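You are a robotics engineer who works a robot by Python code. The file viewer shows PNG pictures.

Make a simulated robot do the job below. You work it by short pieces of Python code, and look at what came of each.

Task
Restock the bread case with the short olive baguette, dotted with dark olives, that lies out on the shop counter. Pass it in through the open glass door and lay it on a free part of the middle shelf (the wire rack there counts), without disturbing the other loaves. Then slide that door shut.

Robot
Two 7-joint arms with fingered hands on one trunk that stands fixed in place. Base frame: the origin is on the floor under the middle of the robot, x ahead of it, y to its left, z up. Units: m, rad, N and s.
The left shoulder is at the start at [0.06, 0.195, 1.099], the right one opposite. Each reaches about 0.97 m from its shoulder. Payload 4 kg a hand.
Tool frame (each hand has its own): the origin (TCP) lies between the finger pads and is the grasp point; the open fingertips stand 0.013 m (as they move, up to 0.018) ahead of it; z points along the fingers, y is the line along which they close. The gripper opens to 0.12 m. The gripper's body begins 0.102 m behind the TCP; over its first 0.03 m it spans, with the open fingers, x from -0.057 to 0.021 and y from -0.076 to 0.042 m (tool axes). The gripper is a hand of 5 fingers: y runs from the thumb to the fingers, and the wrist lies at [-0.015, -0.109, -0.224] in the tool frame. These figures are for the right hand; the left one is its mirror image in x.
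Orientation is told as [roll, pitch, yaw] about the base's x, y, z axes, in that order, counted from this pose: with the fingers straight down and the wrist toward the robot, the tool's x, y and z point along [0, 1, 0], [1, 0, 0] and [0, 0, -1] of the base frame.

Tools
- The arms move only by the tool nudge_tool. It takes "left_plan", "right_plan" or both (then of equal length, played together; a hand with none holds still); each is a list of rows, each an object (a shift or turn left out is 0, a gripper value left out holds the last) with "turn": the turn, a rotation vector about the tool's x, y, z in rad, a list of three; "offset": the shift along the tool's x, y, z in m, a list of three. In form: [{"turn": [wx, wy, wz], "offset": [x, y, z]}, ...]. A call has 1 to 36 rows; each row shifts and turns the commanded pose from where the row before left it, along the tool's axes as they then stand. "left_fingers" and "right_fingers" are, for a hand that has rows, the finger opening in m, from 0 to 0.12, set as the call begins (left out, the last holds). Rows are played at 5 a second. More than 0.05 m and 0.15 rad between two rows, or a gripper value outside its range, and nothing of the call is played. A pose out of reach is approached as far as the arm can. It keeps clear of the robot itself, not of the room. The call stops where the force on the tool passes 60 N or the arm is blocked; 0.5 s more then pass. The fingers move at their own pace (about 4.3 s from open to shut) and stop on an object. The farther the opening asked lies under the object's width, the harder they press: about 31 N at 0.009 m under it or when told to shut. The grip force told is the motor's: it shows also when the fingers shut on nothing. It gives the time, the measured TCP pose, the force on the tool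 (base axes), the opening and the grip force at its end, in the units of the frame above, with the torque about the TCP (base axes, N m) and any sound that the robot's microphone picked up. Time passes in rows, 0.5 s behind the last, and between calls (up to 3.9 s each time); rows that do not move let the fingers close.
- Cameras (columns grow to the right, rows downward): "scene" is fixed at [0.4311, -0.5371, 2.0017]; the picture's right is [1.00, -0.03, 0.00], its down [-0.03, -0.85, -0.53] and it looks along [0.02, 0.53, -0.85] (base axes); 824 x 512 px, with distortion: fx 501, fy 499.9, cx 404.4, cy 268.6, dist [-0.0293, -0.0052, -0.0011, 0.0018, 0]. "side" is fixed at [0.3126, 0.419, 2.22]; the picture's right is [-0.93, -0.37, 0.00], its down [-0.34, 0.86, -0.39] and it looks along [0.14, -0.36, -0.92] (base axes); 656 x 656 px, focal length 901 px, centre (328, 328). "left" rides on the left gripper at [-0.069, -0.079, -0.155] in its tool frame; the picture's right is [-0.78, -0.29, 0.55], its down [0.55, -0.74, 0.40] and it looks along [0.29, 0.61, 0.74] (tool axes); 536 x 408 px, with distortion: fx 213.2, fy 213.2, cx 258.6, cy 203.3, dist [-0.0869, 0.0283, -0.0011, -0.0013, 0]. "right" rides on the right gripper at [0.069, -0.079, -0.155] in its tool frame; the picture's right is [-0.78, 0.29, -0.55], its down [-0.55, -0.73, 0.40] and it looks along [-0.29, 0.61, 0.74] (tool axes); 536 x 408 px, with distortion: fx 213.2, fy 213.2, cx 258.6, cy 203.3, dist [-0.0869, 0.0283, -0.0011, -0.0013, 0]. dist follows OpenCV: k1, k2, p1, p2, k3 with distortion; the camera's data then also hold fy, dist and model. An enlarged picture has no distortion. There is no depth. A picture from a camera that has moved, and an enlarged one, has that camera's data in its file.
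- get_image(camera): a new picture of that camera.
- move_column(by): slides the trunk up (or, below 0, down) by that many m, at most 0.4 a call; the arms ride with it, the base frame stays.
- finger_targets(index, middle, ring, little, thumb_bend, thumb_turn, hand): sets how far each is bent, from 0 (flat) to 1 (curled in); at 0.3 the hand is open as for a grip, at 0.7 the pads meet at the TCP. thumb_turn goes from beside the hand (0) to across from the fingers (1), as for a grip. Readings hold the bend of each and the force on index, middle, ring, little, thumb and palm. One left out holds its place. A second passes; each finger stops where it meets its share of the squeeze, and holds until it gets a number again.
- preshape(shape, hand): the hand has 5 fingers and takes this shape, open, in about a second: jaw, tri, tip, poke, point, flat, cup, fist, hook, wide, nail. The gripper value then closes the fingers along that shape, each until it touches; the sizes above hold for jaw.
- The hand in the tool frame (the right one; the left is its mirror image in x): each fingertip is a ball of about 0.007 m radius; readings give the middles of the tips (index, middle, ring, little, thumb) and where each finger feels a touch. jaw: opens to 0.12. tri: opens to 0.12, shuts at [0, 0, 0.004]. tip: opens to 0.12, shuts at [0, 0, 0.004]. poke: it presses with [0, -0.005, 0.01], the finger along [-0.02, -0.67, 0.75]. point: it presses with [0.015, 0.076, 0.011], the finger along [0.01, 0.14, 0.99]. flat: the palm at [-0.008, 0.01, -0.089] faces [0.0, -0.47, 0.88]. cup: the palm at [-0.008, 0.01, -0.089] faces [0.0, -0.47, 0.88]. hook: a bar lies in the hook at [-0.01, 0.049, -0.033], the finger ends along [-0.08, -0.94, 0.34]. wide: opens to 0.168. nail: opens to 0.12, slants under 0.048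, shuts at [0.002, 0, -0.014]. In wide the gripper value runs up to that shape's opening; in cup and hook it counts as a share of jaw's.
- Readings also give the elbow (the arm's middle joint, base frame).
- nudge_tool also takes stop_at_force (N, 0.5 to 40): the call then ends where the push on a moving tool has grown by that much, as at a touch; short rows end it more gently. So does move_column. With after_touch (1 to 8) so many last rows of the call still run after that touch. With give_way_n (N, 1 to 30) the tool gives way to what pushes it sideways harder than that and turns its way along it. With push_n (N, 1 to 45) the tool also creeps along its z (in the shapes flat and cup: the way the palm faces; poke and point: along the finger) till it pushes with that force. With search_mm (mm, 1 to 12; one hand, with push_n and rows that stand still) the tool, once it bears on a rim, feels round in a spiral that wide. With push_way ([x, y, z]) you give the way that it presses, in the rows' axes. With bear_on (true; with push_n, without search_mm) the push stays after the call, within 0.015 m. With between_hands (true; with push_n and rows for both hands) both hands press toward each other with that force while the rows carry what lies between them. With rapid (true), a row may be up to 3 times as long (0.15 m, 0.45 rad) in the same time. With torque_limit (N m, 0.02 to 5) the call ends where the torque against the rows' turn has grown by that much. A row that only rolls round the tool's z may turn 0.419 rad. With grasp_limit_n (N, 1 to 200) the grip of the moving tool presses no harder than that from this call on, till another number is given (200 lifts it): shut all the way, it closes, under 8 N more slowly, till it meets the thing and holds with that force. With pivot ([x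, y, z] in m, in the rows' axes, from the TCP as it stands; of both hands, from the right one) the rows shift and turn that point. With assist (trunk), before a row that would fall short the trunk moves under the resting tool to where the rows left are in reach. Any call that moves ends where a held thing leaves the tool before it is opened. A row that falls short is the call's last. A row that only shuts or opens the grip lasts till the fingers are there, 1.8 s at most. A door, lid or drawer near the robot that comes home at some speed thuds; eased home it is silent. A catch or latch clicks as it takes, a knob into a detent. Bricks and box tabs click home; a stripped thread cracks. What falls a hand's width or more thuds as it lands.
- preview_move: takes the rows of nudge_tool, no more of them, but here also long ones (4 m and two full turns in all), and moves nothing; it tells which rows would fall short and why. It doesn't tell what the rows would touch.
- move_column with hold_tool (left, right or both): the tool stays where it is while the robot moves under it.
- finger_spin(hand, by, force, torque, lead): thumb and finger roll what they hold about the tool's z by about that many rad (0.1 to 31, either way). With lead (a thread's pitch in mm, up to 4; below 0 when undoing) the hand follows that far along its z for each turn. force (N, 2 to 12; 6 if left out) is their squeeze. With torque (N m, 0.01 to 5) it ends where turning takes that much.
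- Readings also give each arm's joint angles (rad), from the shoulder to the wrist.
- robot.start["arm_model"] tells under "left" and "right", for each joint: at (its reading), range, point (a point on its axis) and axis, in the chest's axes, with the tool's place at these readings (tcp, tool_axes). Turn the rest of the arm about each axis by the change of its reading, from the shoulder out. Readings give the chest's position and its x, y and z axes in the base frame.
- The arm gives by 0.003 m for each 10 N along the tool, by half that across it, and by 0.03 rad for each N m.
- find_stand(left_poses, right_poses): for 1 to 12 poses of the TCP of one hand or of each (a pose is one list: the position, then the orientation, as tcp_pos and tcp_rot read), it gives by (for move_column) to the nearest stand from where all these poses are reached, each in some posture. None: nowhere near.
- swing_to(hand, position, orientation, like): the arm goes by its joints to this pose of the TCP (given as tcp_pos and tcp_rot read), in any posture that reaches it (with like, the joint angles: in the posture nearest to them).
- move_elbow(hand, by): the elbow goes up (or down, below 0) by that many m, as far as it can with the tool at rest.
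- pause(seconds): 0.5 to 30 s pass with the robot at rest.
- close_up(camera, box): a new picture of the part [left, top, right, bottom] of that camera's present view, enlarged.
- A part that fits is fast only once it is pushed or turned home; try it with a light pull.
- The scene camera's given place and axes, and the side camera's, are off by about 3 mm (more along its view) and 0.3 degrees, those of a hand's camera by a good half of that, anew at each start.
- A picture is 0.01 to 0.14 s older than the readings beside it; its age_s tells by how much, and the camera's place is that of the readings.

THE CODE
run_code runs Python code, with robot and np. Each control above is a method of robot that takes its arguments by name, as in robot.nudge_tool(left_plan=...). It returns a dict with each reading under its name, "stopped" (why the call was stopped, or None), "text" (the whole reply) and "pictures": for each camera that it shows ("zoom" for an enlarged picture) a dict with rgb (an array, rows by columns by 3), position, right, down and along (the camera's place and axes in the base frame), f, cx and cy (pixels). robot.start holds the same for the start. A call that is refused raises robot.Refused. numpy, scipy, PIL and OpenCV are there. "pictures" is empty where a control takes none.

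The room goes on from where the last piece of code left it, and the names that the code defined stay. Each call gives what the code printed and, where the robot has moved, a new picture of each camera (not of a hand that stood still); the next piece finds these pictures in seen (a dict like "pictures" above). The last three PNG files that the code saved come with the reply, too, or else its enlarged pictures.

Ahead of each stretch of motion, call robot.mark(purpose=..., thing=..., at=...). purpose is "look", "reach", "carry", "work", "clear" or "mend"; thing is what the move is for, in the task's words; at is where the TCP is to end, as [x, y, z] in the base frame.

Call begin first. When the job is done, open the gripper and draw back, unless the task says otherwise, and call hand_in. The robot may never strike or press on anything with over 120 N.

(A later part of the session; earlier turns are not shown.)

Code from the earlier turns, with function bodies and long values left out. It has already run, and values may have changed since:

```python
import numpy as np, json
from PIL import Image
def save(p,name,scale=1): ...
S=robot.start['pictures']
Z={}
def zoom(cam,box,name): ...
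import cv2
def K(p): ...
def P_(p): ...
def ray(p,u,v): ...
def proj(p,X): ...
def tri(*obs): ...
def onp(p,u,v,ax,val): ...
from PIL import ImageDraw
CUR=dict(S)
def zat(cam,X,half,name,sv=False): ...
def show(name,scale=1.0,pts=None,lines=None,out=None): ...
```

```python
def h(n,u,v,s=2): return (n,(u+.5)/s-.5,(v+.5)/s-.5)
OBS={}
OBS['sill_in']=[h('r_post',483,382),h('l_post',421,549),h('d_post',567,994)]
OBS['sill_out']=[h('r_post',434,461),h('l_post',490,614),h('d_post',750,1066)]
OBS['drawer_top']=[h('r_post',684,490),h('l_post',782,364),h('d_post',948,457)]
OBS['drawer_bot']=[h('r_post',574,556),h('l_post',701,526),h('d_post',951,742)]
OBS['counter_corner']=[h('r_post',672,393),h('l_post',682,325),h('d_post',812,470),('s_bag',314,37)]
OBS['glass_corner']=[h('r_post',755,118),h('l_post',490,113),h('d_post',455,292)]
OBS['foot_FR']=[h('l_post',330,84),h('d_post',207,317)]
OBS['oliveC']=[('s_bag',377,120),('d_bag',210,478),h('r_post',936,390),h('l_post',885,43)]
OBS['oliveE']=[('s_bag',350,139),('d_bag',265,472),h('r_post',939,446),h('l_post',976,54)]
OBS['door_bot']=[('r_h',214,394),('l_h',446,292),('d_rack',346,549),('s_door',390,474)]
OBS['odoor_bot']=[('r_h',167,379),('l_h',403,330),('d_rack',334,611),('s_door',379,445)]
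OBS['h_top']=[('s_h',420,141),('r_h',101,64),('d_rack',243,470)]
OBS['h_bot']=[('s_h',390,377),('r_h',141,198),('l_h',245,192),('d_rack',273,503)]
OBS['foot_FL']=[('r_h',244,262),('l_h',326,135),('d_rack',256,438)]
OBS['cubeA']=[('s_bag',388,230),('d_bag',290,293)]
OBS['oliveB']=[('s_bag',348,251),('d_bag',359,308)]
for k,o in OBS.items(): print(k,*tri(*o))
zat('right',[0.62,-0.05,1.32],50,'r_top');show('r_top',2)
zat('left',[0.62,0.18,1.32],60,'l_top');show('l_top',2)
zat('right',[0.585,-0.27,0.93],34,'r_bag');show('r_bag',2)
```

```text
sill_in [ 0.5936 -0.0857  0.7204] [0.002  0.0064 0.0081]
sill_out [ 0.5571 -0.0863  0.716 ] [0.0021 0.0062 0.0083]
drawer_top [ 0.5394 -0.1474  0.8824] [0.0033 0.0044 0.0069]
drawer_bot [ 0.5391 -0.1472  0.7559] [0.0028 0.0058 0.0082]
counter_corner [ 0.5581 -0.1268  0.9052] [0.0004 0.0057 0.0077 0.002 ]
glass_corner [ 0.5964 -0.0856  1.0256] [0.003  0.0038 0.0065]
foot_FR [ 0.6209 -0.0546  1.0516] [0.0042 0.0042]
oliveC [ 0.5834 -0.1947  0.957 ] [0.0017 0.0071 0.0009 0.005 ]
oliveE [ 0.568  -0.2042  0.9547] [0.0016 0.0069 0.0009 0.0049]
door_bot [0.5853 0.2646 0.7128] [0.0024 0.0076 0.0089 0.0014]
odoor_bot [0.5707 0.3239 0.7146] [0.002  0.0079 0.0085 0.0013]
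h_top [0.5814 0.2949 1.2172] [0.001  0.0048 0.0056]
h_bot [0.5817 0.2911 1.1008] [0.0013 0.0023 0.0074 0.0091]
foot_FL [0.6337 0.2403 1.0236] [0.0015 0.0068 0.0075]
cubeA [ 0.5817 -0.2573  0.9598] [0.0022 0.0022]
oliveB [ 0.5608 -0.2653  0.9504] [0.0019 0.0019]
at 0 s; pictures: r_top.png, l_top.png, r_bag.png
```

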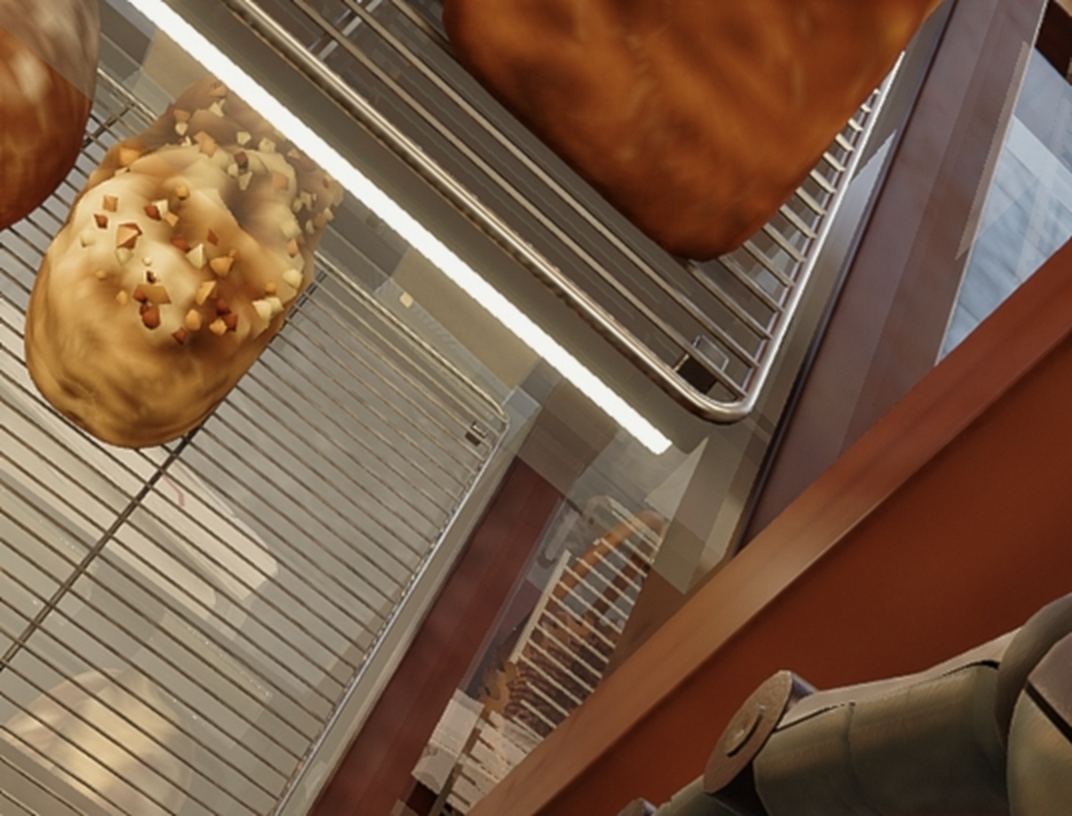

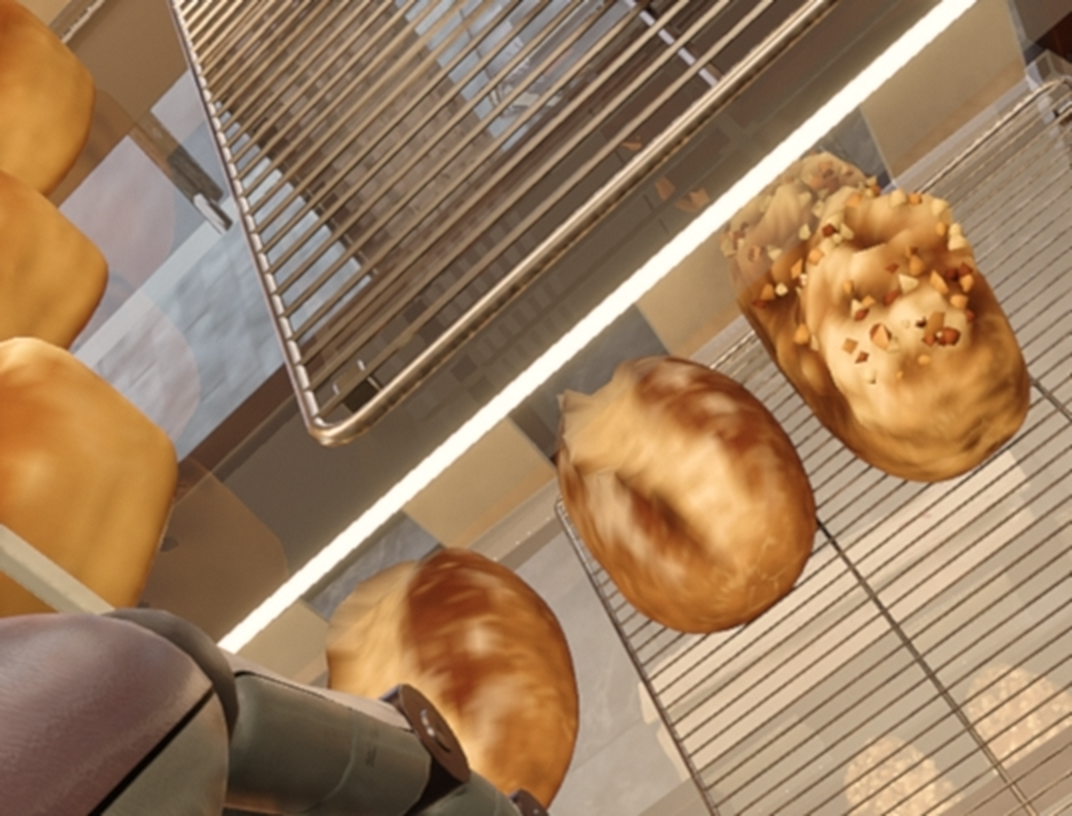

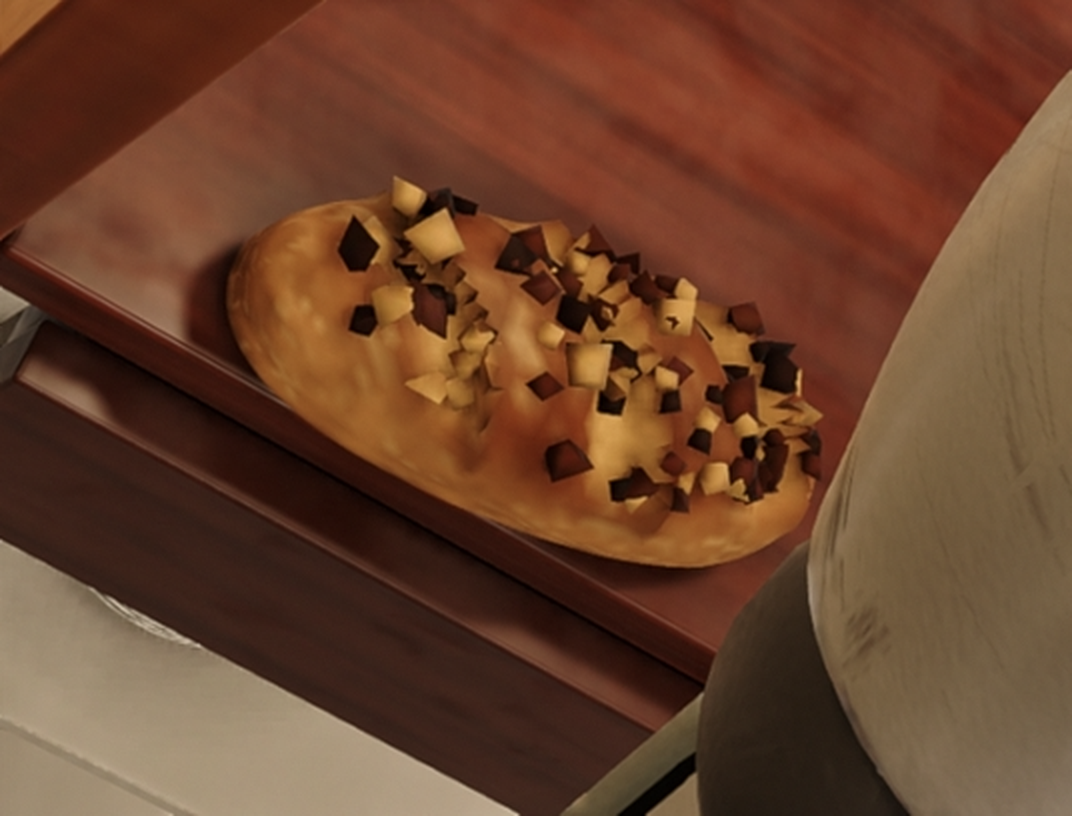

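```python
from scipy.optimize import least_squares
from scipy.spatial.transform import Rotation as Rot
OBS['cubeA'].append(h('r_bag',590,365)); OBS['oliveB'].append(h('r_bag',568,461))
OBS['cubeF']=[h('r_bag',715,478),('s_bag',385,327),('d_bag',359,189)]
OBS['nut1']=[h('r_top',128,235),h('l_top',880,335)]
OBS['nut2']=[h('r_top',150,316),h('l_top',948,336)]
OBS['foot_BR']=[h('r_top',476,433),h('l_top',1064,116),('scene',675,317)]
OBS['topfoot_FL']=[h('l_top',350,375),('d_rack',181,272)]
def camof(n):
    for k in S:
        if np.allclose(S[k]['position'],Z[n]['position'],atol=2e-3): return k
cams=['scene','side','left','right']
sig={'scene':(.003,.3),'side':(.003,.3),'left':(.002,.2),'right':(.002,.2)}
def adj(p,d):
    q=dict(p);R=Rot.from_rotvec(d[3:]).as_matrix()
    q['position']=np.array(p['position'])+d[:3]
    for a in('right','down','along'):q[a]=R@np.array(p[a])
    return q
names=list(OBS)
def res(x):
    D={c:x[6*i:6*i+6] for i,c in enumerate(cams)};X=x[24:].reshape(-1,3);r=[]
    for c in cams: r+=list(D[c][:3]/sig[c][0])+list(D[c][3:]/np.radians(sig[c][1]))
    for n,Xp in zip(names,X):
        for pn,u,v in OBS[n]:
            o,d=ray(adj(Z[pn],D[camof(pn)]),u,v);r+=list(np.cross(d,Xp-o)/0.001)
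    return np.array(r)
x0=np.r_[np.zeros(24),np.concatenate([tri(*OBS[n])[0] for n in names])]
sol=least_squares(res,x0,loss='soft_l1',f_scale=2)
DC={c:sol.x[6*i:6*i+6] for i,c in enumerate(cams)}
for c in cams: print(c,DC[c][:3],np.degrees(DC[c][3:]))
Z0=dict(Z); CAMOF={n:camof(n) for n in Z}
for n in list(Z): Z[n]=adj(Z0[n],DC[CAMOF[n]])
for k,o in OBS.items(): print(k,*tri(*o))
```

```text
scene [ 0.0021 -0.0006 -0.0023] [-0.0359  0.0959 -0.1247]
side [ 0.0023 -0.0017  0.0011] [-0.2289 -0.3139 -0.3524]
left [-0.0025  0.0017  0.0011] [ 0.0303 -0.0333  0.0761]
right [ 0.0003 -0.0006 -0.0006] [-0.2248 -0.1079  0.0367]
sill_in [ 0.5992 -0.0921  0.7113] [0.0004 0.0004 0.0001]
sill_out [ 0.562  -0.0923  0.7079] [0.0003 0.0002 0.0003]
drawer_top [ 0.5454 -0.1562  0.8698] [0.0003 0.0004 0.0005]
drawer_bot [ 0.5448 -0.1555  0.7432] [0.0002 0.0004 0.0006]
counter_corner [ 0.5602 -0.1304  0.9054] [0.0005 0.0002 0.0005 0.0005]
glass_corner [ 0.6028 -0.0924  1.0172] [0.0002 0.0002 0.0003]
foot_FR [ 0.6357 -0.0708  1.0256] [0.0002 0.0002]
oliveC [ 0.5855 -0.1984  0.9572] [0.0003 0.0003 0.0002 0.0004]
oliveE [ 0.57   -0.208   0.9549] [0.0004 0.0006 0.     0.0002]
door_bot [0.5875 0.2605 0.7153] [0.0008 0.0005 0.0003 0.0005]
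odoor_bot [0.5729 0.3196 0.7175] [0.0002 0.0003 0.0006 0.0002]
h_top [0.584  0.2894 1.2186] [0.0002 0.0005 0.0007]
h_bot [0.584  0.2883 1.1007] [0.0003 0.0006 0.0009 0.0012]
foot_FL [0.6363 0.2375 1.024 ] [0.0008 0.0002 0.0007]
cubeA [ 0.5829 -0.2625  0.9715] [0.0001 0.0003 0.0004]
oliveB [ 0.5622 -0.2703  0.962 ] [0.0003 0.0005 0.0002]
cubeF [ 0.5773 -0.3101  0.9642] [0.0002 0.0003 0.0004]
nut1 [0.8633 0.0787 1.1114] [0.0001 0.0001]
nut2 [0.8526 0.0577 1.0978] [0.0002 0.0002]
foot_BR [ 1.0373 -0.0714  1.0204] [0.0001 0.001  0.001 ]
topfoot_FL [0.6399 0.207  1.3456] [0.0001 0.0001]
at 0 s; pictures: none, as the robot has not moved
```

```python
print('handle top corner',tri(('s_h',320,150),('r_h',50,76)))
print('handle bot corner',tri(('s_h',302,373),('r_h',103,209),('l_h',257,234)))
print('rack wire1 end',tri(h('l_post',385,76),h('d_post',274,276)))
print('rack wire2 end',tri(h('l_post',353,52),h('d_post',203,252)))
print('rack wire3 end',tri(h('l_post',323,32),h('d_post',133,229)))
print('top glass corner', onp(*h('r_top',683,597),0,0.6028),onp(*h('r_top',683,597),1,-0.0924))
print('light', onp(*h('r_top',660,448),2,1.325),onp(*h('l_top',500,405),2,1.325))
print('top foot FR', onp(*h('r_top',705,355),0,0.6399))
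print('nut loaf front',onp(*h('l_top',950,478),2,1.045),'round front',onp(*h('l_top',740,628),2,1.045))
print('counter edge',onp('s_bag',352,500,2,0.9054),onp('s_bag',316,100,2,0.9054),onp('s_bag',800,21,2,0.9054))
sil={'s_bag':[(370,106),(345,117),(328,148),(321,195),(326,250),(338,310),(358,370),(385,415),(405,430),(425,435),(450,428),(468,400),(476,355),(474,300),(456,230),(437,175),(395,116)],
'd_bag':[(375,118),(392,160),(401,215),(396,290),(378,370),(352,450),(318,520),(275,570),(225,587),(202,583),(205,185),(188,240)],
'r_bag':[h('r_bag',*q)[1:] for q in [(227,295),(238,250),(280,218),(340,201),(238,345),(280,400),(350,450),(440,497),(540,537),(630,561),(700,567),(760,550),(800,520),(812,490),(510,222),(715,303)]],
'l_post':[h('l_post',*q)[1:] for q in [(773,135),(780,100),(800,60),(790,167),(840,183),(910,178),(990,153),(1060,122)]]}
# support-function fit: each silhouette ray must be tangent to the body
def F(X,q):
    c=q[:3];yaw=q[3];a,b,cc=q[4:7];e1,e2=q[7:9]
    d=X-c;l=d[...,0]*(-np.sin(yaw))+d[...,1]*np.cos(yaw);w=d[...,0]*np.cos(yaw)+d[...,1]*np.sin(yaw)
    return ((np.abs(w/b)**e2+np.abs(d[...,2]/cc)**e2)**(e1/e2)+np.abs(l/a)**e1)**(1/e1)
rays=[ray(n,u,v) for n in sil for u,v in sil[n]]
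def rs(q):
    r=[]
    for o,d in rays:
        t0=(q[:3]-o)@d;X=o+np.outer(t0+np.linspace(-.12,.12,961),d);r.append((F(X,q).min()-1)*35)
    r.append((q[2]-q[6]-0.9054)*300); r+= [(q[7]-2.3),(q[8]-2.2)]
    return r
s2=least_squares(rs,[.587,-.265,.935,.13,.1,.035,.03,2.3,2.2],x_scale=[.01]*3+[.1]+[.01]*3+[1,1]);print(s2.x,np.std(s2.fun))
BQ=s2.x
```

```text
handle top corner (array([0.549 , 0.2859, 1.2199]), array([0.0009, 0.0009]))
handle bot corner (array([0.5512, 0.289 , 1.1049]), array([0.0012, 0.0006, 0.0011]))
rack wire1 end (array([ 0.6295, -0.0827,  1.0222]), array([0.0001, 0.0001]))
rack wire2 end (array([ 0.6404, -0.0811,  1.0263]), array([0.0001, 0.0001]))
rack wire3 end (array([ 0.652 , -0.0805,  1.0274]), array([0.0003, 0.0003]))
top glass corner [ 0.6028 -0.0924  1.3231] [ 0.603  -0.0924  1.323 ]
light [ 0.6353 -0.0744  1.325 ] [0.6282 0.1863 1.325 ]
top foot FR [ 0.6399 -0.0692  1.3444]
nut loaf front [0.8443 0.0837 1.045 ] round front [0.8508 0.1931 1.045 ]
counter edge [ 0.5587 -0.3836  0.9054] [ 0.5586 -0.1687  0.9054] [ 0.8499 -0.1301  0.9054]
[ 0.5917 -0.2695  0.9273  0.1327  0.0891  0.0351  0.0288  2.2612  3.6592] 0.7803585945651005
at 0 s; pictures: none, as the robot has not moved
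```

```python
from scipy.interpolate import BSpline, CubicSpline
from scipy.spatial.transform import Slerp
R0=np.array([[0,1,0],[1,0,0],[0,0,-1.]]).T
def RM(rpy): return Rot.from_euler('xyz',rpy).as_matrix()@R0
def RPY(R): return Rot.from_matrix(R@R0.T).as_euler('xyz')
LAST=robot.start
def pose(hand,r=None):
    r=r or LAST; return np.array(r[hand+'_tcp_pos']),RM(r[hand+'_tcp_rot'])
def ease(n,a=0.25):
    t=(np.arange(n)+.5)/n;v=np.minimum(1,np.minimum(t/a,(1-t)/a));v=np.sin(v*np.pi/2);return np.cumsum(v)/v.sum()
def curve(ctrl,n,Ra,Rb,rot=(0,1),a=0.25):
    c=np.array(ctrl,float);k=min(3,len(c)-1)
    kn=np.r_[[0]*k,np.linspace(0,1,len(c)-k+1),[1]*k];Q=BSpline(kn,c,k)(np.linspace(0,1,800))
    L=np.r_[0,np.cumsum(np.linalg.norm(np.diff(Q,axis=0),axis=1))];s=ease(n,a)
    Pp=np.array([np.interp(s*L[-1],L,Q[:,i]) for i in range(3)]).T
    sl=Slerp([0,1],Rot.from_matrix([Ra,Rb]));w=np.clip((s-rot[0])/(rot[1]-rot[0]),0,1)
    return list(zip(Pp,sl(w).as_matrix()))
def rows(p,R,path):
    out=[]
    for q,Q in path:
        out.append({'offset':[float(x) for x in R.T@(q-p)],'turn':[float(x) for x in Rot.from_matrix(R.T@Q).as_rotvec()]});p,R=q,Q
    return out
def mx(rw): return max(np.linalg.norm(r['offset']) for r in rw),max(np.linalg.norm(r['turn']) for r in rw)
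AM=robot.start['arm_model']
def fk(hand,q,chest=np.array([0,0,1.0985])):
    m=AM[hand];R=np.eye(3);t=np.zeros(3);pts=[]
    for i in range(7):
        a=np.array(m['axis'][i]);a=a/np.linalg.norm(a);p=np.array(m['point'][i]);pts.append(R@p+t+chest)
        Ri=Rot.from_rotvec(a*(q[i]-m['at'][i])).as_matrix();t=t+R@(p-Ri@p);R=R@Ri
    return R@np.array(m['tcp'])+t+chest,R@np.array(m['tool_axes']).T,np.array(pts)
def ik(hand,p,R,q0,chest=np.array([0,0,1.0985])):
    rg=np.array(AM[hand]['range'])
    def f(q):
        a,B,_=fk(hand,q,chest);return np.r_[(a-p)*100,Rot.from_matrix(B@R.T).as_rotvec()*30,(q-q0)*0.1]
    s=least_squares(f,np.clip(q0,rg[:,0]+.031,rg[:,1]-.031),bounds=(rg[:,0]+.03,rg[:,1]-.03));return s.x,np.linalg.norm(s.fun[:6])
Rg=RM([0,-0.26,0.133])
ctr=np.array([0.5915,-0.2695,0.928])
Pg=ctr-Rg@np.array([-0.006,0,0.009]);print('grasp',Pg)
Ppre=Pg-Rg[:,2]*0.075
p0,Rr0=pose('right')
path1=curve([p0,[0.41,-0.19,1.29],[0.50,-0.265,1.17],Ppre-Rg[:,2]*0.07,Ppre],15,Rr0,Rg,rot=(0,.85))
rw1=rows(p0,Rr0,path1);print(mx(rw1))
Rp=RM([0,-0.26,0.0]);Pp=np.array([0.69,0.075,Pg[2]+0.123])
path2=curve([Pg,Pg+[0,0,0.06],[0.50,-0.27,1.04],[0.455,-0.20,1.08],[0.455,-0.02,1.09],[0.49,0.075,1.09],[0.62,0.075,1.09],[0.69,0.075,1.088],Pp+[0,0,0.012]],30,Rg,Rp,rot=(.1,.7))
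q=np.array(LAST['right_joint angles'])
for p,R in path1+[(Pg,Rg)]+path2:
    q,e=ik('right',p,R,q);_,_,pts=fk('right',q);print(p,q.round(2),round(e,2),pts[3].round(2),pts[5].round(2))
print(robot.preview_move(right_plan=rows(p0,Rr0,path1+[(Pg,Rg)]+path2[1::2]))['text'])
```

```text
grasp [ 0.5884 -0.2639  0.9367]
(np.float64(0.03663132631054381), np.float64(0.02787798017393869))
[ 0.4043 -0.097   1.3553] [-0.4  -0.18  0.46  1.76 -0.63  1.35  0.82] 0.0 [ 0.03 -0.31  1.43] [ 0.29 -0.11  1.58]
[ 0.4062 -0.1143  1.3425] [-0.39 -0.23  0.42  1.82 -0.61  1.29  0.78] 0.0 [ 0.01 -0.32  1.43] [ 0.29 -0.13  1.56]
[ 0.4107 -0.1387  1.3229] [-0.37 -0.29  0.36  1.91 -0.6   1.2   0.73] 0.0 [-0.01 -0.33  1.42] [ 0.29 -0.16  1.54]
[ 0.4188 -0.1651  1.2991] [-0.35 -0.34  0.29  2.   -0.6   1.09  0.67] 0.0 [-0.02 -0.33  1.42] [ 0.3  -0.19  1.52]
[ 0.4301 -0.189   1.2738] [-0.34 -0.38  0.22  2.08 -0.61  0.97  0.61] 0.0 [-0.03 -0.33  1.41] [ 0.3  -0.21  1.49]
[ 0.4445 -0.2099  1.2474] [-0.31 -0.39  0.15  2.15 -0.63  0.85  0.57] 0.0 [-0.04 -0.33  1.41] [ 0.31 -0.23  1.46]
[ 0.4615 -0.2273  1.22  ] [-0.28 -0.38  0.09  2.2  -0.66  0.72  0.53] 0.0 [-0.03 -0.33  1.41] [ 0.32 -0.25  1.43]
[ 0.4803 -0.2412  1.1918] [-0.24 -0.34  0.03  2.25 -0.7   0.59  0.52] 0.0 [-0.02 -0.33  1.42] [ 0.34 -0.27  1.39]
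[ 0.4996 -0.252   1.1626] [-0.19 -0.29 -0.    2.29 -0.76  0.44  0.52] 0.0 [-0.01 -0.33  1.42] [ 0.35 -0.28  1.36]
[ 0.5183 -0.26    1.1321] [-0.11 -0.23 -0.01  2.33 -0.87  0.29  0.58] 0.0 [ 0.02 -0.32  1.43] [ 0.37 -0.29  1.33]
[ 0.5355 -0.2649  1.1002] [ 0.18 -0.16  0.13  2.39 -1.23  0.08  0.87] 0.01 [ 0.04 -0.31  1.43] [ 0.38 -0.3   1.29]
[ 0.5503 -0.267   1.067 ] [ 1.36 -0.19  1.25  2.37 -0.84 -0.12  0.55] 0.01 [ 0.08 -0.26  1.45] [ 0.39 -0.3   1.26]
[ 0.5611 -0.2671  1.0371] [ 1.81 -0.28  1.64  2.37 -0.81 -0.26  0.56] 0.0 [ 0.12 -0.23  1.45] [ 0.4  -0.3   1.23]
[ 0.5673 -0.2667  1.0165] [ 1.98 -0.37  1.78  2.37 -0.79 -0.36  0.57] 0.0 [ 0.15 -0.21  1.44] [ 0.41 -0.3   1.2 ]
[ 0.5693 -0.2664  1.0092] [ 2.03 -0.39  1.81  2.37 -0.78 -0.39  0.57] 0.0 [ 0.16 -0.2   1.44] [ 0.41 -0.3   1.2 ]
[ 0.5884 -0.2639  0.9367] [ 2.22 -1.02  1.79  2.35 -0.76 -0.95  0.91] 0.01 [ 0.27 -0.05  1.34] [ 0.43 -0.3   1.13]
[ 0.5884 -0.2639  0.9396] [ 2.22 -1.01  1.78  2.35 -0.77 -0.94  0.91] 0.0 [ 0.27 -0.05  1.34] [ 0.43 -0.3   1.13]
[ 0.5878 -0.2639  0.9482] [ 2.2  -1.    1.76  2.36 -0.8  -0.93  0.93] 0.0 [ 0.26 -0.05  1.35] [ 0.43 -0.3   1.14]
[ 0.5854 -0.264   0.962 ] [ 2.16 -0.97  1.72  2.36 -0.84 -0.91  0.95] 0.0 [ 0.25 -0.05  1.36] [ 0.43 -0.3   1.15]
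[ 0.579  -0.2642  0.9795] [ 2.11 -0.94  1.66  2.38 -0.9  -0.89  0.98] 0.0 [ 0.24 -0.05  1.37] [ 0.42 -0.3   1.17]
[ 0.5664 -0.2642  0.9981] [ 2.04 -0.91  1.58  2.41 -0.96 -0.88  1.  ] 0.0 [ 0.22 -0.05  1.38] [ 0.41 -0.3   1.19]
[ 0.5475 -0.2632  1.0152] [ 1.95 -0.89  1.49  2.46 -1.02 -0.87  1.03] 0.0 [ 0.2  -0.05  1.39] [ 0.39 -0.3   1.2 ]
[ 0.5248 -0.2597  1.0299] [ 1.85 -0.89  1.38  2.52 -1.08 -0.87  1.07] 0.0 [ 0.17 -0.04  1.4 ] [ 0.37 -0.29  1.22]
[ 0.502  -0.2512  1.0436] [ 1.24 -0.33  1.15  2.54 -0.66 -0.23  0.48] 0.0 [ 0.06 -0.21  1.45] [ 0.34 -0.28  1.23]
[ 0.4833 -0.2352  1.0565] [ 0.94 -0.34  0.97  2.54 -0.35 -0.1   0.23] 0.0 [ 0.03 -0.22  1.45] [ 0.32 -0.27  1.24]
[ 0.4708 -0.2126  1.0668] [ 0.88 -0.41  1.    2.54 -0.16 -0.04  0.14] 0.0 [ 0.01 -0.2   1.45] [ 0.31 -0.24  1.26]
[ 0.4635 -0.1867  1.074 ] [ 0.89 -0.48  1.09  2.54 -0.06 -0.01  0.16] 0.0 [-0.01 -0.18  1.45] [ 0.3  -0.21  1.26]
[ 0.4594 -0.1595  1.0788] [ 0.92 -0.54  1.2   2.53 -0.01  0.01  0.22] 0.0 [-0.02 -0.15  1.44] [ 0.3  -0.19  1.27]
[ 0.4573 -0.1319  1.0821] [ 0.95 -0.61  1.3   2.51  0.03  0.03  0.28] 0.0 [-0.02 -0.13  1.44] [ 0.3  -0.16  1.27]
[ 0.4566 -0.104   1.0846] [ 0.98 -0.67  1.4   2.49  0.08  0.06  0.34] 0.0 [-0.03 -0.11  1.43] [ 0.3  -0.13  1.27]
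[ 0.4573 -0.0762  1.0864] [ 1.   -0.73  1.49  2.45  0.11  0.09  0.4 ] 0.0 [-0.03 -0.08  1.42] [ 0.3  -0.1   1.27]
[ 0.4593 -0.0484  1.0878] [ 1.03 -0.78  1.57  2.4   0.15  0.12  0.45] 0.0 [-0.04 -0.06  1.41] [ 0.3  -0.07  1.28]
[ 0.4628 -0.0207  1.0888] [ 1.06 -0.84  1.64  2.35  0.17  0.16  0.5 ] 0.0 [-0.04 -0.04  1.4 ] [ 0.3  -0.04  1.28]
[0.4689 0.0066 1.0895] [ 1.1  -0.89  1.7   2.28  0.19  0.19  0.55] 0.0 [-0.03 -0.02  1.39] [ 0.31 -0.01  1.28]
[0.4796 0.0323 1.0899] [ 1.14 -0.94  1.76  2.21  0.21  0.23  0.59] 0.0 [-0.03 -0.    1.38] [0.32 0.02 1.28]
[0.4975 0.0535 1.09  ] [ 1.21 -0.97  1.81  2.12  0.21  0.26  0.62] 0.0 [-0.01  0.01  1.38] [0.34 0.04 1.28]
[0.5222 0.0663 1.09  ] [ 1.3  -0.99  1.85  2.04  0.2   0.27  0.63] 0.0 [0.01 0.02 1.37] [0.36 0.05 1.28]
[0.5494 0.0722 1.09  ] [ 1.39 -1.    1.89  1.96  0.19  0.27  0.62] 0.0 [0.04 0.03 1.37] [0.39 0.06 1.28]
[0.5772 0.0745 1.0898] [ 1.48 -1.    1.93  1.88  0.17  0.27  0.61] 0.0 [0.07 0.03 1.37] [0.41 0.06 1.28]
[0.6046 0.075  1.0896] [ 1.57 -1.01  1.97  1.8   0.16  0.28  0.6 ] 0.0 [0.09 0.03 1.37] [0.44 0.06 1.28]
[0.6301 0.075  1.0893] [ 1.65 -1.02  2.    1.73  0.15  0.29  0.59] 0.0 [0.12 0.03 1.36] [0.47 0.06 1.28]
[0.6526 0.075  1.0883] [ 1.72 -1.03  2.04  1.65  0.14  0.3   0.59] 0.0 [0.14 0.03 1.36] [0.49 0.06 1.28]
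[0.6712 0.075  1.0858] [ 1.78 -1.04  2.06  1.59  0.13  0.31  0.58] 0.0 [0.16 0.03 1.35] [0.51 0.06 1.27]
[0.6842 0.075  1.0811] [ 1.83 -1.06  2.08  1.55  0.12  0.32  0.58] 0.0 [0.17 0.03 1.35] [0.52 0.06 1.27]
[0.6896 0.075  1.0746] [ 1.85 -1.07  2.09  1.54  0.13  0.31  0.58] 0.0 [0.18 0.03 1.34] [0.53 0.06 1.26]
[0.69   0.075  1.0717] [ 1.85 -1.07  2.1   1.54  0.13  0.3   0.58] 0.0 [0.18 0.03 1.34] [0.53 0.06 1.26]
right hand would fall short: row 24, 25, 26, 27, 28, 29, 30, 31 (row 24: the arm would meet the robot's body; short by 0.041 m and 0.017 rad; another posture of the arm reaches the last pose; with assist the robot looks for a place from which the rows are in reach)
right fingertips at the last pose, as now bent (base frame): [[0.755, 0.08, 1.084], [0.755, 0.063, 1.084], [0.755, 0.046, 1.089], [0.751, 0.031, 1.107], [0.625, 0.074, 1.052]]
at 0 s; pictures: scene, side
```

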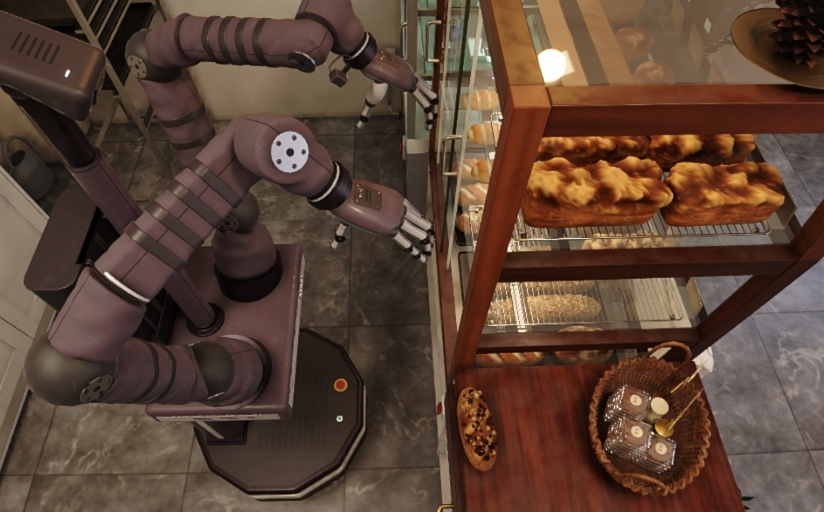

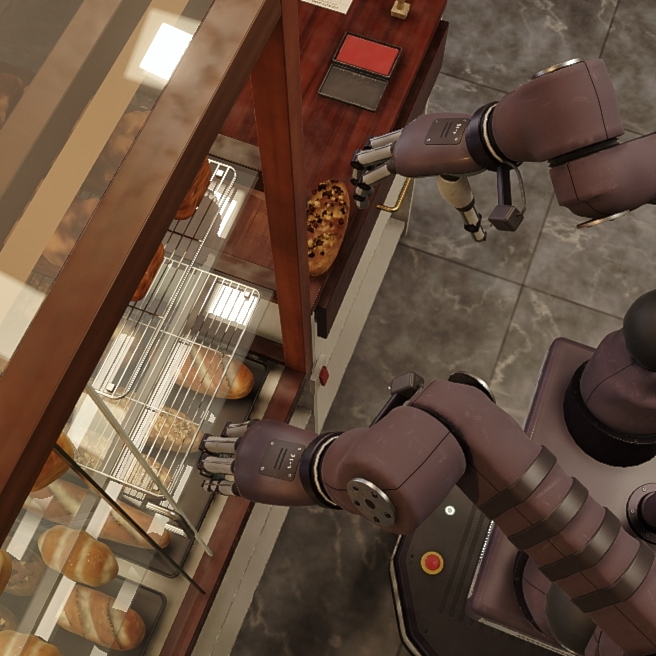

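```python
def Rh(psi,down=0.0):
    z=np.array([np.cos(psi)*np.cos(down),np.sin(psi)*np.cos(down),-np.sin(down)]);y=np.array([-np.sin(psi),np.cos(psi),0]);return np.array([np.cross(y,z),y,z]).T
pl0,Rl0=pose('left')
Rd=Rh(np.radians(-18))
Hb=np.array([0.549,0.288,1.172])
for dz in (0.2,0.25,0.3):
    up=np.array([0,0,dz]);print('==== trunk down',dz)
    s0=p0-up
    pa=curve([s0,[0.41,-0.20,s0[2]-0.01],[0.50,-0.268,min(s0[2],1.09)],Ppre-Rg[:,2]*0.04,Ppre],10,Rr0,Rg,rot=(0,.85))
    full=[(p+up,R) for p,R in pa+[(Pg,Rg)]+path2[1::2]]
    print(robot.preview_move(right_plan=rows(p0,Rr0,full))['text'].split('\n')[0])
    q=np.array(LAST['right_joint angles'])
    for i,(p,R) in enumerate(full):
        q,e=ik('right',p,R,q);_,_,pts=fk('right',q)
        if i%5==0: print(p-up,q.round(2),round(e,2),(pts[3]-up).round(2),(pts[5]-up).round(2))
    Lr=Hb-Rd[:,2]*0.065
    pl=curve([pl0-up,Lr],16,Rl0,Rd,a=0.1)+curve([Lr,Hb],3,Rd,Rd)+curve([Hb,Hb-[0,0.353,0]],12,Rd,Rd)+curve([Hb-[0,0.353,0],Hb-[0.07,0.32,0]],4,Rd,Rd)
    pl=[(p+up,R) for p,R in pl]
    print(robot.preview_move(left_plan=rows(pl0,Rl0,pl))['text'].split('\n')[0],mx(rows(pl0,Rl0,pl)))
    q=np.array(LAST['left_joint angles'])
    for i,(p,R) in enumerate(pl):
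        q,e=ik('left',p,R,q);_,_,pts=fk('left',q)
        if i%4==2: print(p-up,q.round(2),round(e,2),(pts[3]-up).round(2),(pts[5]-up).round(2))
```

```text
==== trunk down 0.2
every row is in reach
[ 0.4048 -0.1029  1.1585] [-0.4  -0.19  0.45  1.76 -0.62  1.35  0.8 ] 0.0 [ 0.02 -0.31  1.23] [ 0.29 -0.12  1.38]
[ 0.4893 -0.2495  1.0964] [-0.32 -0.31  0.05  1.94 -0.57  0.84  0.36] 0.0 [-0.01 -0.33  1.22] [ 0.34 -0.28  1.3 ]
[ 0.5884 -0.2639  0.9367] [-0.15 -0.05 -0.09  2.16 -0.87  0.21  0.54] 0.0 [ 0.08 -0.32  1.23] [ 0.43 -0.3   1.13]
[ 0.4708 -0.2126  1.0668] [-0.26 -0.4   0.16  2.16 -0.7   0.69  0.56] 0.0 [-0.04 -0.33  1.21] [ 0.31 -0.24  1.26]
[0.4975 0.0535 1.09  ] [-0.4   0.15  0.62  1.89 -1.16  1.12  1.38] 0.0 [ 0.13 -0.26  1.24] [0.34 0.04 1.28]
[0.69   0.075  1.0717] [-0.38  0.62  0.52  1.32 -1.33  1.08  1.16] 0.0 [ 0.27 -0.19  1.19] [0.53 0.06 1.26]
left hand would fall short: row 29, 30, 31 (row 29: the arm would meet the other arm; short by 0.013 m and 0.0 rad; another posture of the arm reaches the last pose; with assist the robot looks for a place from which the rows are in reach) (np.float64(0.03578777555235969), np.float64(0.12864996068338963))
[0.4439 0.2384 1.1272] [-0.02 -0.42  0.3   1.91 -0.39  0.93  0.56] 0.0 [-0.05  0.3   1.22] [0.3  0.28 1.32]
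[0.4578 0.2608 1.1416] [ 0.1  -0.58  0.26  2.09 -0.28  0.55  0.82] 0.0 [-0.1   0.28  1.2 ] [0.25 0.32 1.27]
[0.4717 0.2831 1.1559] [ 0.38 -0.69  0.37  2.27 -0.1   0.12  1.1 ] 0.0 [-0.12  0.21  1.21] [0.23 0.31 1.21]
[0.4855 0.3055 1.1703] [ 0.76 -0.76  0.64  2.36  0.29 -0.21  1.33] 0.0 [-0.09  0.13  1.22] [0.24 0.28 1.16]
[0.549 0.288 1.172] [ 1.05 -0.69  0.94  2.23  0.45 -0.29  1.33] 0.0 [-0.02  0.11  1.23] [0.3  0.25 1.16]
[0.549  0.1831 1.172 ] [ 1.18 -1.01  1.15  2.19  0.69 -0.14  1.44] 0.0 [-0.02 -0.    1.18] [0.3  0.15 1.16]
[0.549  0.0399 1.172 ] [ 1.21 -1.44  1.3   2.12  0.24  0.09  2.3 ] 0.01 [-0.03 -0.1   1.07] [0.3  0.01 1.16]
[ 0.549 -0.065  1.172] [ 1.15 -1.44  1.44  2.03 -0.37  0.27  2.97] 0.17 [-0.05 -0.1   1.06] [ 0.3  -0.1   1.16]
[ 0.479 -0.032  1.172] [ 0.94 -1.43  1.37  2.23 -0.39  0.27  2.94] 0.0 [-0.12 -0.07  1.05] [ 0.23 -0.07  1.16]
==== trunk down 0.25
every row is in reach
[ 0.4047 -0.1023  1.1086] [-0.4  -0.19  0.45  1.75 -0.62  1.35  0.81] 0.0 [ 0.02 -0.31  1.18] [ 0.29 -0.12  1.33]
[ 0.4888 -0.2493  1.0831] [-0.34 -0.29  0.07  1.81 -0.55  0.94  0.33] 0.0 [-0.   -0.33  1.17] [ 0.34 -0.28  1.28]
[ 0.5884 -0.2639  0.9367] [-0.22 -0.08 -0.09  2.03 -0.65  0.38  0.34] 0.0 [ 0.07 -0.32  1.18] [ 0.43 -0.3   1.13]
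[ 0.4708 -0.2126  1.0668] [-0.29 -0.37  0.18  2.   -0.64  0.82  0.5 ] 0.0 [-0.03 -0.33  1.16] [ 0.31 -0.24  1.26]
[0.4975 0.0535 1.09  ] [-0.46  0.18  0.61  1.73 -1.12  1.22  1.27] 0.0 [ 0.13 -0.26  1.19] [0.34 0.04 1.28]
[0.69   0.075  1.0717] [-0.44  0.66  0.53  1.12 -1.27  1.18  1.02] 0.0 [ 0.27 -0.17  1.13] [0.53 0.06 1.26]
left hand would fall short: row 29, 30, 31 (row 29: the arm would meet the other arm; short by 0.011 m and 0.0 rad; another posture of the arm reaches the last pose; with assist the robot looks for a place from which the rows are in reach) (np.float64(0.03578777555235969), np.float64(0.12864996068338963))
[0.4439 0.2384 1.0854] [-0.03 -0.41  0.31  1.88 -0.39  0.96  0.56] 0.0 [-0.05  0.3   1.17] [0.3  0.28 1.28]
[0.4578 0.2608 1.1132] [ 0.09 -0.56  0.27  2.03 -0.29  0.6   0.83] 0.0 [-0.1   0.28  1.16] [0.25 0.32 1.25]
[0.4717 0.2831 1.141 ] [ 0.37 -0.68  0.38  2.18 -0.14  0.21  1.14] 0.0 [-0.12  0.22  1.16] [0.23 0.31 1.2 ]
[0.4855 0.3055 1.1687] [ 0.8  -0.79  0.64  2.24  0.19 -0.08  1.43] 0.0 [-0.08  0.12  1.16] [0.24 0.28 1.16]
[0.549 0.288 1.172] [ 1.09 -0.75  0.92  2.12  0.32 -0.15  1.5 ] 0.0 [-0.02  0.09  1.18] [0.3  0.25 1.16]
[0.549  0.1831 1.172 ] [ 1.2  -1.04  1.09  2.1   0.48 -0.02  1.64] 0.0 [-0.02 -0.01  1.13] [0.3  0.15 1.16]
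[0.549  0.0399 1.172 ] [ 1.27 -1.43  1.17  1.94  0.58  0.27  1.9 ] 0.0 [-0.01 -0.1   1.03] [0.3  0.01 1.16]
[ 0.549 -0.065  1.172] [ 1.2  -1.44  1.34  1.85 -0.04  0.37  2.6 ] 0.0 [-0.03 -0.1   1.02] [ 0.3  -0.1   1.16]
[ 0.479 -0.032  1.172] [ 1.   -1.44  1.27  2.05 -0.05  0.37  2.54] 0.0 [-0.1  -0.08  1.01] [ 0.23 -0.07  1.16]
==== trunk down 0.3
every row is in reach
[ 0.4047 -0.1018  1.0587] [-0.4  -0.19  0.45  1.75 -0.63  1.35  0.81] 0.0 [ 0.02 -0.31  1.13] [ 0.29 -0.12  1.28]
[ 0.4823 -0.246   1.0542] [-0.35 -0.28  0.09  1.76 -0.55  1.    0.33] 0.0 [ 0.   -0.33  1.12] [ 0.34 -0.28  1.25]
[ 0.5884 -0.2639  0.9367] [-0.26 -0.09 -0.07  1.9  -0.55  0.52  0.25] 0.0 [ 0.06 -0.32  1.13] [ 0.43 -0.3   1.13]
[ 0.4708 -0.2126  1.0668] [-0.32 -0.33  0.2   1.83 -0.61  0.96  0.46] 0.0 [-0.02 -0.33  1.12] [ 0.31 -0.24  1.26]
[0.4975 0.0535 1.09  ] [-0.54  0.22  0.58  1.55 -1.09  1.33  1.16] 0.0 [ 0.14 -0.24  1.14] [0.34 0.04 1.28]
[0.69   0.075  1.0717] [-0.55  0.75  0.52  0.82 -1.25  1.3   0.85] 0.0 [ 0.28 -0.13  1.07] [0.53 0.06 1.26]
left hand would fall short: row 26, 27, 28, 29, 30, 31, 32, 33, 34, 35 (row 26: the arm would meet the robot's body; short by 0.021 m and 0.0 rad; the last pose is in reach with the trunk moved by 0.05 m; with assist the robot looks for a place from which the rows are in reach) (np.float64(0.03578777555235969), np.float64(0.12864996068338963))
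[0.4439 0.2384 1.0437] [-0.03 -0.4   0.31  1.85 -0.39  0.98  0.56] 0.0 [-0.05  0.3   1.12] [0.3  0.28 1.24]
[0.4578 0.2608 1.0849] [ 0.08 -0.55  0.27  1.96 -0.3   0.66  0.83] 0.0 [-0.09  0.28  1.11] [0.25 0.32 1.22]
[0.4717 0.2831 1.126 ] [ 0.36 -0.66  0.38  2.08 -0.18  0.3   1.18] 0.0 [-0.11  0.22  1.11] [0.23 0.31 1.18]
[0.4855 0.3055 1.1671] [ 0.81 -0.79  0.64  2.12  0.1   0.03  1.53] 0.0 [-0.08  0.12  1.11] [0.24 0.28 1.16]
[0.549 0.288 1.172] [ 1.11 -0.76  0.9   2.01  0.18 -0.03  1.63] 0.0 [-0.01  0.09  1.13] [0.3  0.25 1.16]
[0.549  0.1831 1.172 ] [ 1.2  -1.02  1.04  1.99  0.3   0.08  1.77] 0.0 [-0.02 -0.    1.08] [0.3  0.15 1.16]
[0.549  0.0399 1.172 ] [ 1.27 -1.33  1.14  1.84  0.39  0.32  2.01] 0.0 [-0.01 -0.09  1.  ] [0.3  0.01 1.16]
[ 0.549 -0.065  1.172] [ 1.28 -1.44  1.23  1.67  0.22  0.49  2.32] 0.0 [-0.01 -0.11  0.97] [ 0.3  -0.1   1.16]
[ 0.479 -0.032  1.172] [ 1.08 -1.44  1.16  1.86  0.19  0.48  2.25] 0.0 [-0.07 -0.09  0.97] [ 0.23 -0.07  1.16]
at 0 s; pictures: scene, side
```

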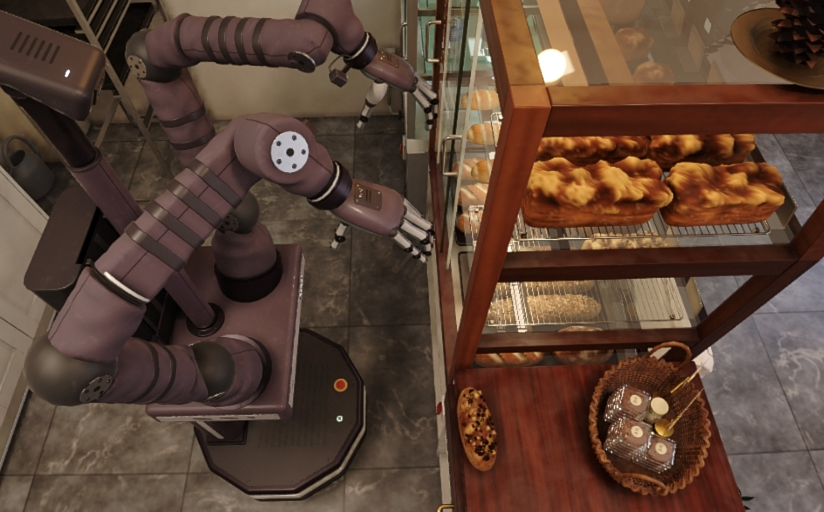

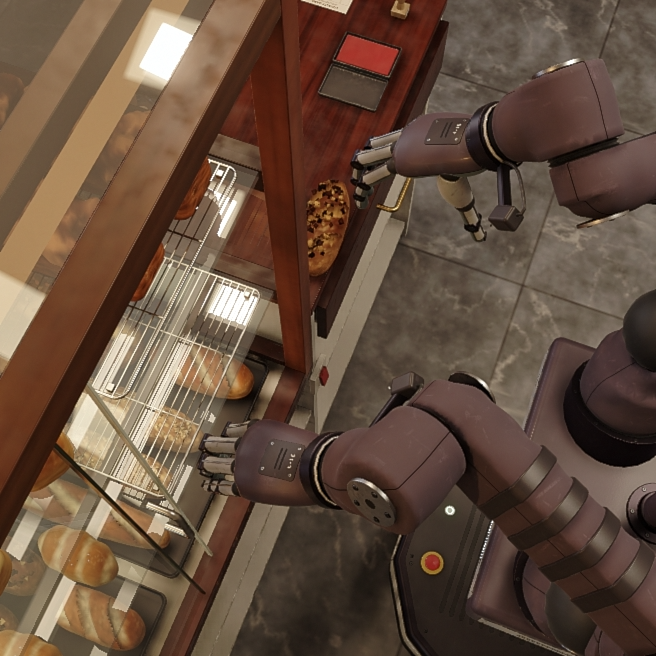

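```python
for dz in (0.2,0.25):
  for psi,down in ((-18,0),(-18,15),(-25,0)):
    up=np.array([0,0,dz]);Rd=Rh(np.radians(psi),np.radians(down))
    Lr=Hb-Rd[:,2]*0.065
    pl=curve([pl0-up,Lr],16,Rl0,Rd,a=0.1)+curve([Lr,Hb],3,Rd,Rd)+curve([Hb,Hb-[0,0.36,0]],12,Rd,Rd)+curve([Hb-[0,0.36,0],Hb-[0.09,0.30,0]],4,Rd,Rd)
    pl=[(p+up,R) for p,R in pl]
    for park in ([0.44,-0.25,1.11],[0.44,-0.35,1.11]):
        pr=curve([p0,np.array(park)+up],12,Rr0,Rp);pr+=[pr[-1]]*(len(pl)-len(pr))
        r=robot.preview_move(left_plan=rows(pl0,Rl0,pl),right_plan=rows(p0,Rr0,pr))
        print(dz,psi,down,park,r['text'].split('\n')[0])
print(r.keys())
```

```text
0.2 -18 0 [0.44, -0.25, 1.11] every row is in reach
0.2 -18 0 [0.44, -0.35, 1.11] every row is in reach
0.2 -18 15 [0.44, -0.25, 1.11] left hand would fall short: row 26, 27, 28, 29, 30, 31 (row 26: joint 1, 7 at its end (1 is at the shoulder); short by 0.039 m and 0.017 rad; another posture of the arm reaches the last pose; with assist the robot looks for a place from which the rows are in reach)
0.2 -18 15 [0.44, -0.35, 1.11] left hand would fall short: row 26, 27, 28, 29, 30, 31 (row 26: joint 1, 7 at its end (1 is at the shoulder); short by 0.039 m and 0.017 rad; another posture of the arm reaches the last pose; with assist the robot looks for a place from which the rows are in reach)
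0.2 -25 0 [0.44, -0.25, 1.11] every row is in reach
0.2 -25 0 [0.44, -0.35, 1.11] every row is in reach
0.25 -18 0 [0.44, -0.25, 1.11] every row is in reach
0.25 -18 0 [0.44, -0.35, 1.11] every row is in reach
0.25 -18 15 [0.44, -0.25, 1.11] left hand would fall short: row 29, 30, 31 (row 29: the arm would meet the robot's body; short by 0.016 m and 0.0 rad; the last pose is in reach with the trunk moved by 0.05 m; with assist the robot looks for a place from which the rows are in reach)
0.25 -18 15 [0.44, -0.35, 1.11] left hand would fall short: row 29, 30, 31 (row 29: the arm would meet the robot's body; short by 0.016 m and 0.0 rad; the last pose is in reach with the trunk moved by 0.05 m; with assist the robot looks for a place from which the rows are in reach)
0.25 -25 0 [0.44, -0.25, 1.11] every row is in reach
0.25 -25 0 [0.44, -0.35, 1.11] every row is in reach
dict_keys(['stopped', 'text', 'every row is in reach', 'left fingertips at the last pose, as now bent (base frame)', 'right fingertips at the last pose, as now bent (base frame)', 'pictures'])
at 0 s; pictures: scene, side
```

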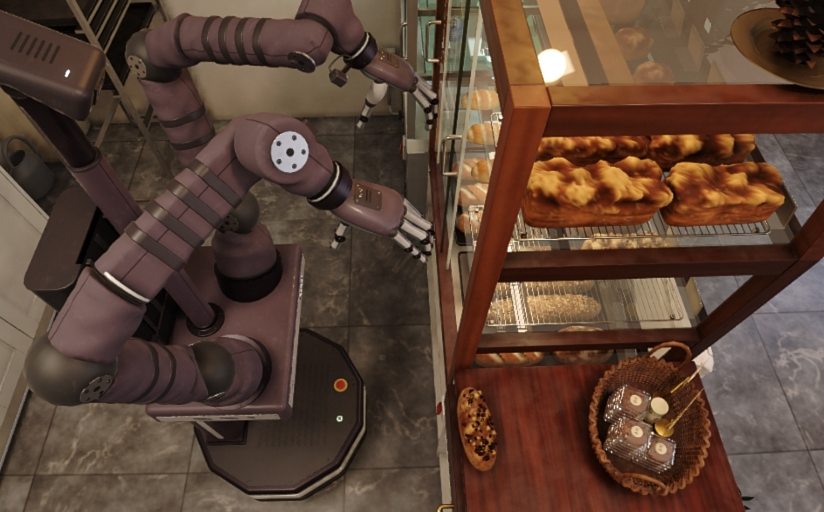

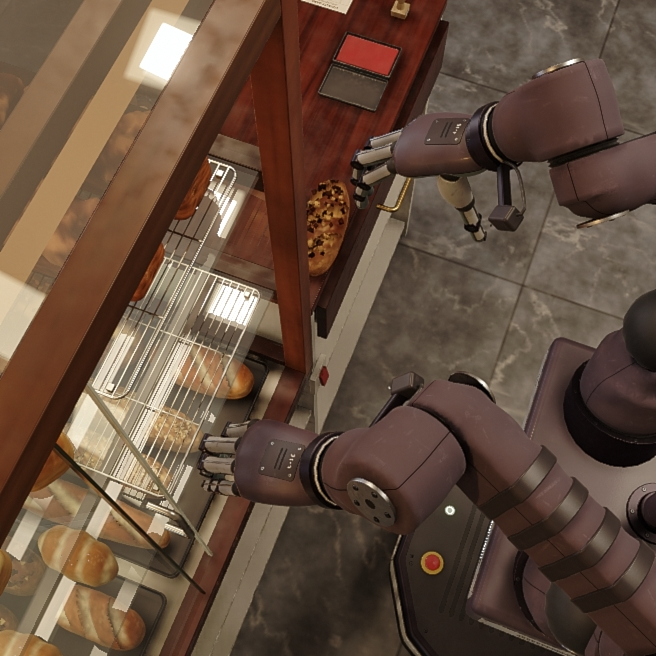

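```python
dz=0.23;up=np.array([0,0,dz]);Rd=Rh(np.radians(-20));Hb=np.array([0.549,0.288,1.175])
Lr=Hb-Rd[:,2]*0.07
def handpts(hand):
    P=np.array([[x,y,z] for x in(-.058,.024) for y,z in((.087,-.03),(.078,.014),(-.075,.012),(.046,-.1),(-.06,-.144))]+[[.069+a,-.079+b,-.155+c] for a in(-.025,.025) for b in(-.025,.025) for c in(-.025,.025)])
    return P*([-1,1,1] if hand=='left' else 1)
BOX={'post':([.56,-.13,.7],[.60,-.092,1.65]),'handle':([.544,.283,1.095],[.585,.293,1.225]),'door':([.583,.26,.71],[.592,.75,1.6]),'odoor':([.569,.319,.71],[.577,.8,1.6]),'topshelf':([.603,-.092,1.31],[1.05,.8,1.35]),'mid':([.603,-.092,1.008],[1.05,.8,1.03])}
def clear(hand,path,extra=None):
    H=handpts(hand) if extra is None else np.r_[handpts(hand),extra]
    H=np.concatenate([H[:,None]*t+H[None]*(1-t) for t in(0,.25,.5)]).reshape(-1,3)
    X=np.concatenate([p+H@R.T for p,R in path])
    return {k:round(float(np.linalg.norm(np.maximum(0,np.maximum(np.array(a)-X,X-np.array(b))),axis=1).min()),3) for k,(a,b) in BOX.items()}
s0=p0-up
pa=curve([s0,[0.41,-0.20,s0[2]-0.005],[0.49,-0.268,1.09],Ppre-Rg[:,2]*0.04,Ppre],16,Rr0,Rg,rot=(0,.85))
sl=pl0-up
pl=curve([sl,[0.44,0.27,1.14],Lr],16,Rl0,Rd,a=0.2)
print(clear('right',pa),clear('left',pl),mx(rows(sl,Rl0,pl)))
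loaf=np.array([[-.006+.092*np.cos(t),.037*np.sin(t),z] for t in np.linspace(0,6.28,12) for z in(0,.03)])
print(clear('right',path2,loaf))
pr=pa+[(Pg,Rg)]+path2[1::2];pl2=pl+[pl[-1]]*(len(pr)-16)
print(robot.preview_move(left_plan=rows(pl0,Rl0,[(p+up,R) for p,R in pl2]),right_plan=rows(p0,Rr0,[(p+up,R) for p,R in pr]))['text'])
```

```text
{'post': 0.06, 'handle': 0.342, 'door': 0.338, 'odoor': 0.385, 'topshelf': 0.173, 'mid': 0.129} {'post': 0.283, 'handle': 0.019, 'door': 0.058, 'odoor': 0.044, 'topshelf': 0.137, 'mid': 0.101} (np.float64(0.009791528621711596), np.float64(0.13882665969845237))
{'post': 0.02, 'handle': 0.114, 'door': 0.091, 'odoor': 0.15, 'topshelf': 0.071, 'mid': 0.003}
every row is in reach
left fingertips at the last pose, as now bent (base frame): [[0.51, 0.372, 1.411], [0.51, 0.372, 1.394], [0.505, 0.375, 1.377], [0.489, 0.382, 1.362], [0.461, 0.247, 1.405]]
right fingertips at the last pose, as now bent (base frame): [[0.755, 0.081, 1.314], [0.755, 0.064, 1.314], [0.755, 0.047, 1.319], [0.752, 0.032, 1.337], [0.625, 0.074, 1.282]]
at 0 s; pictures: scene, side
```

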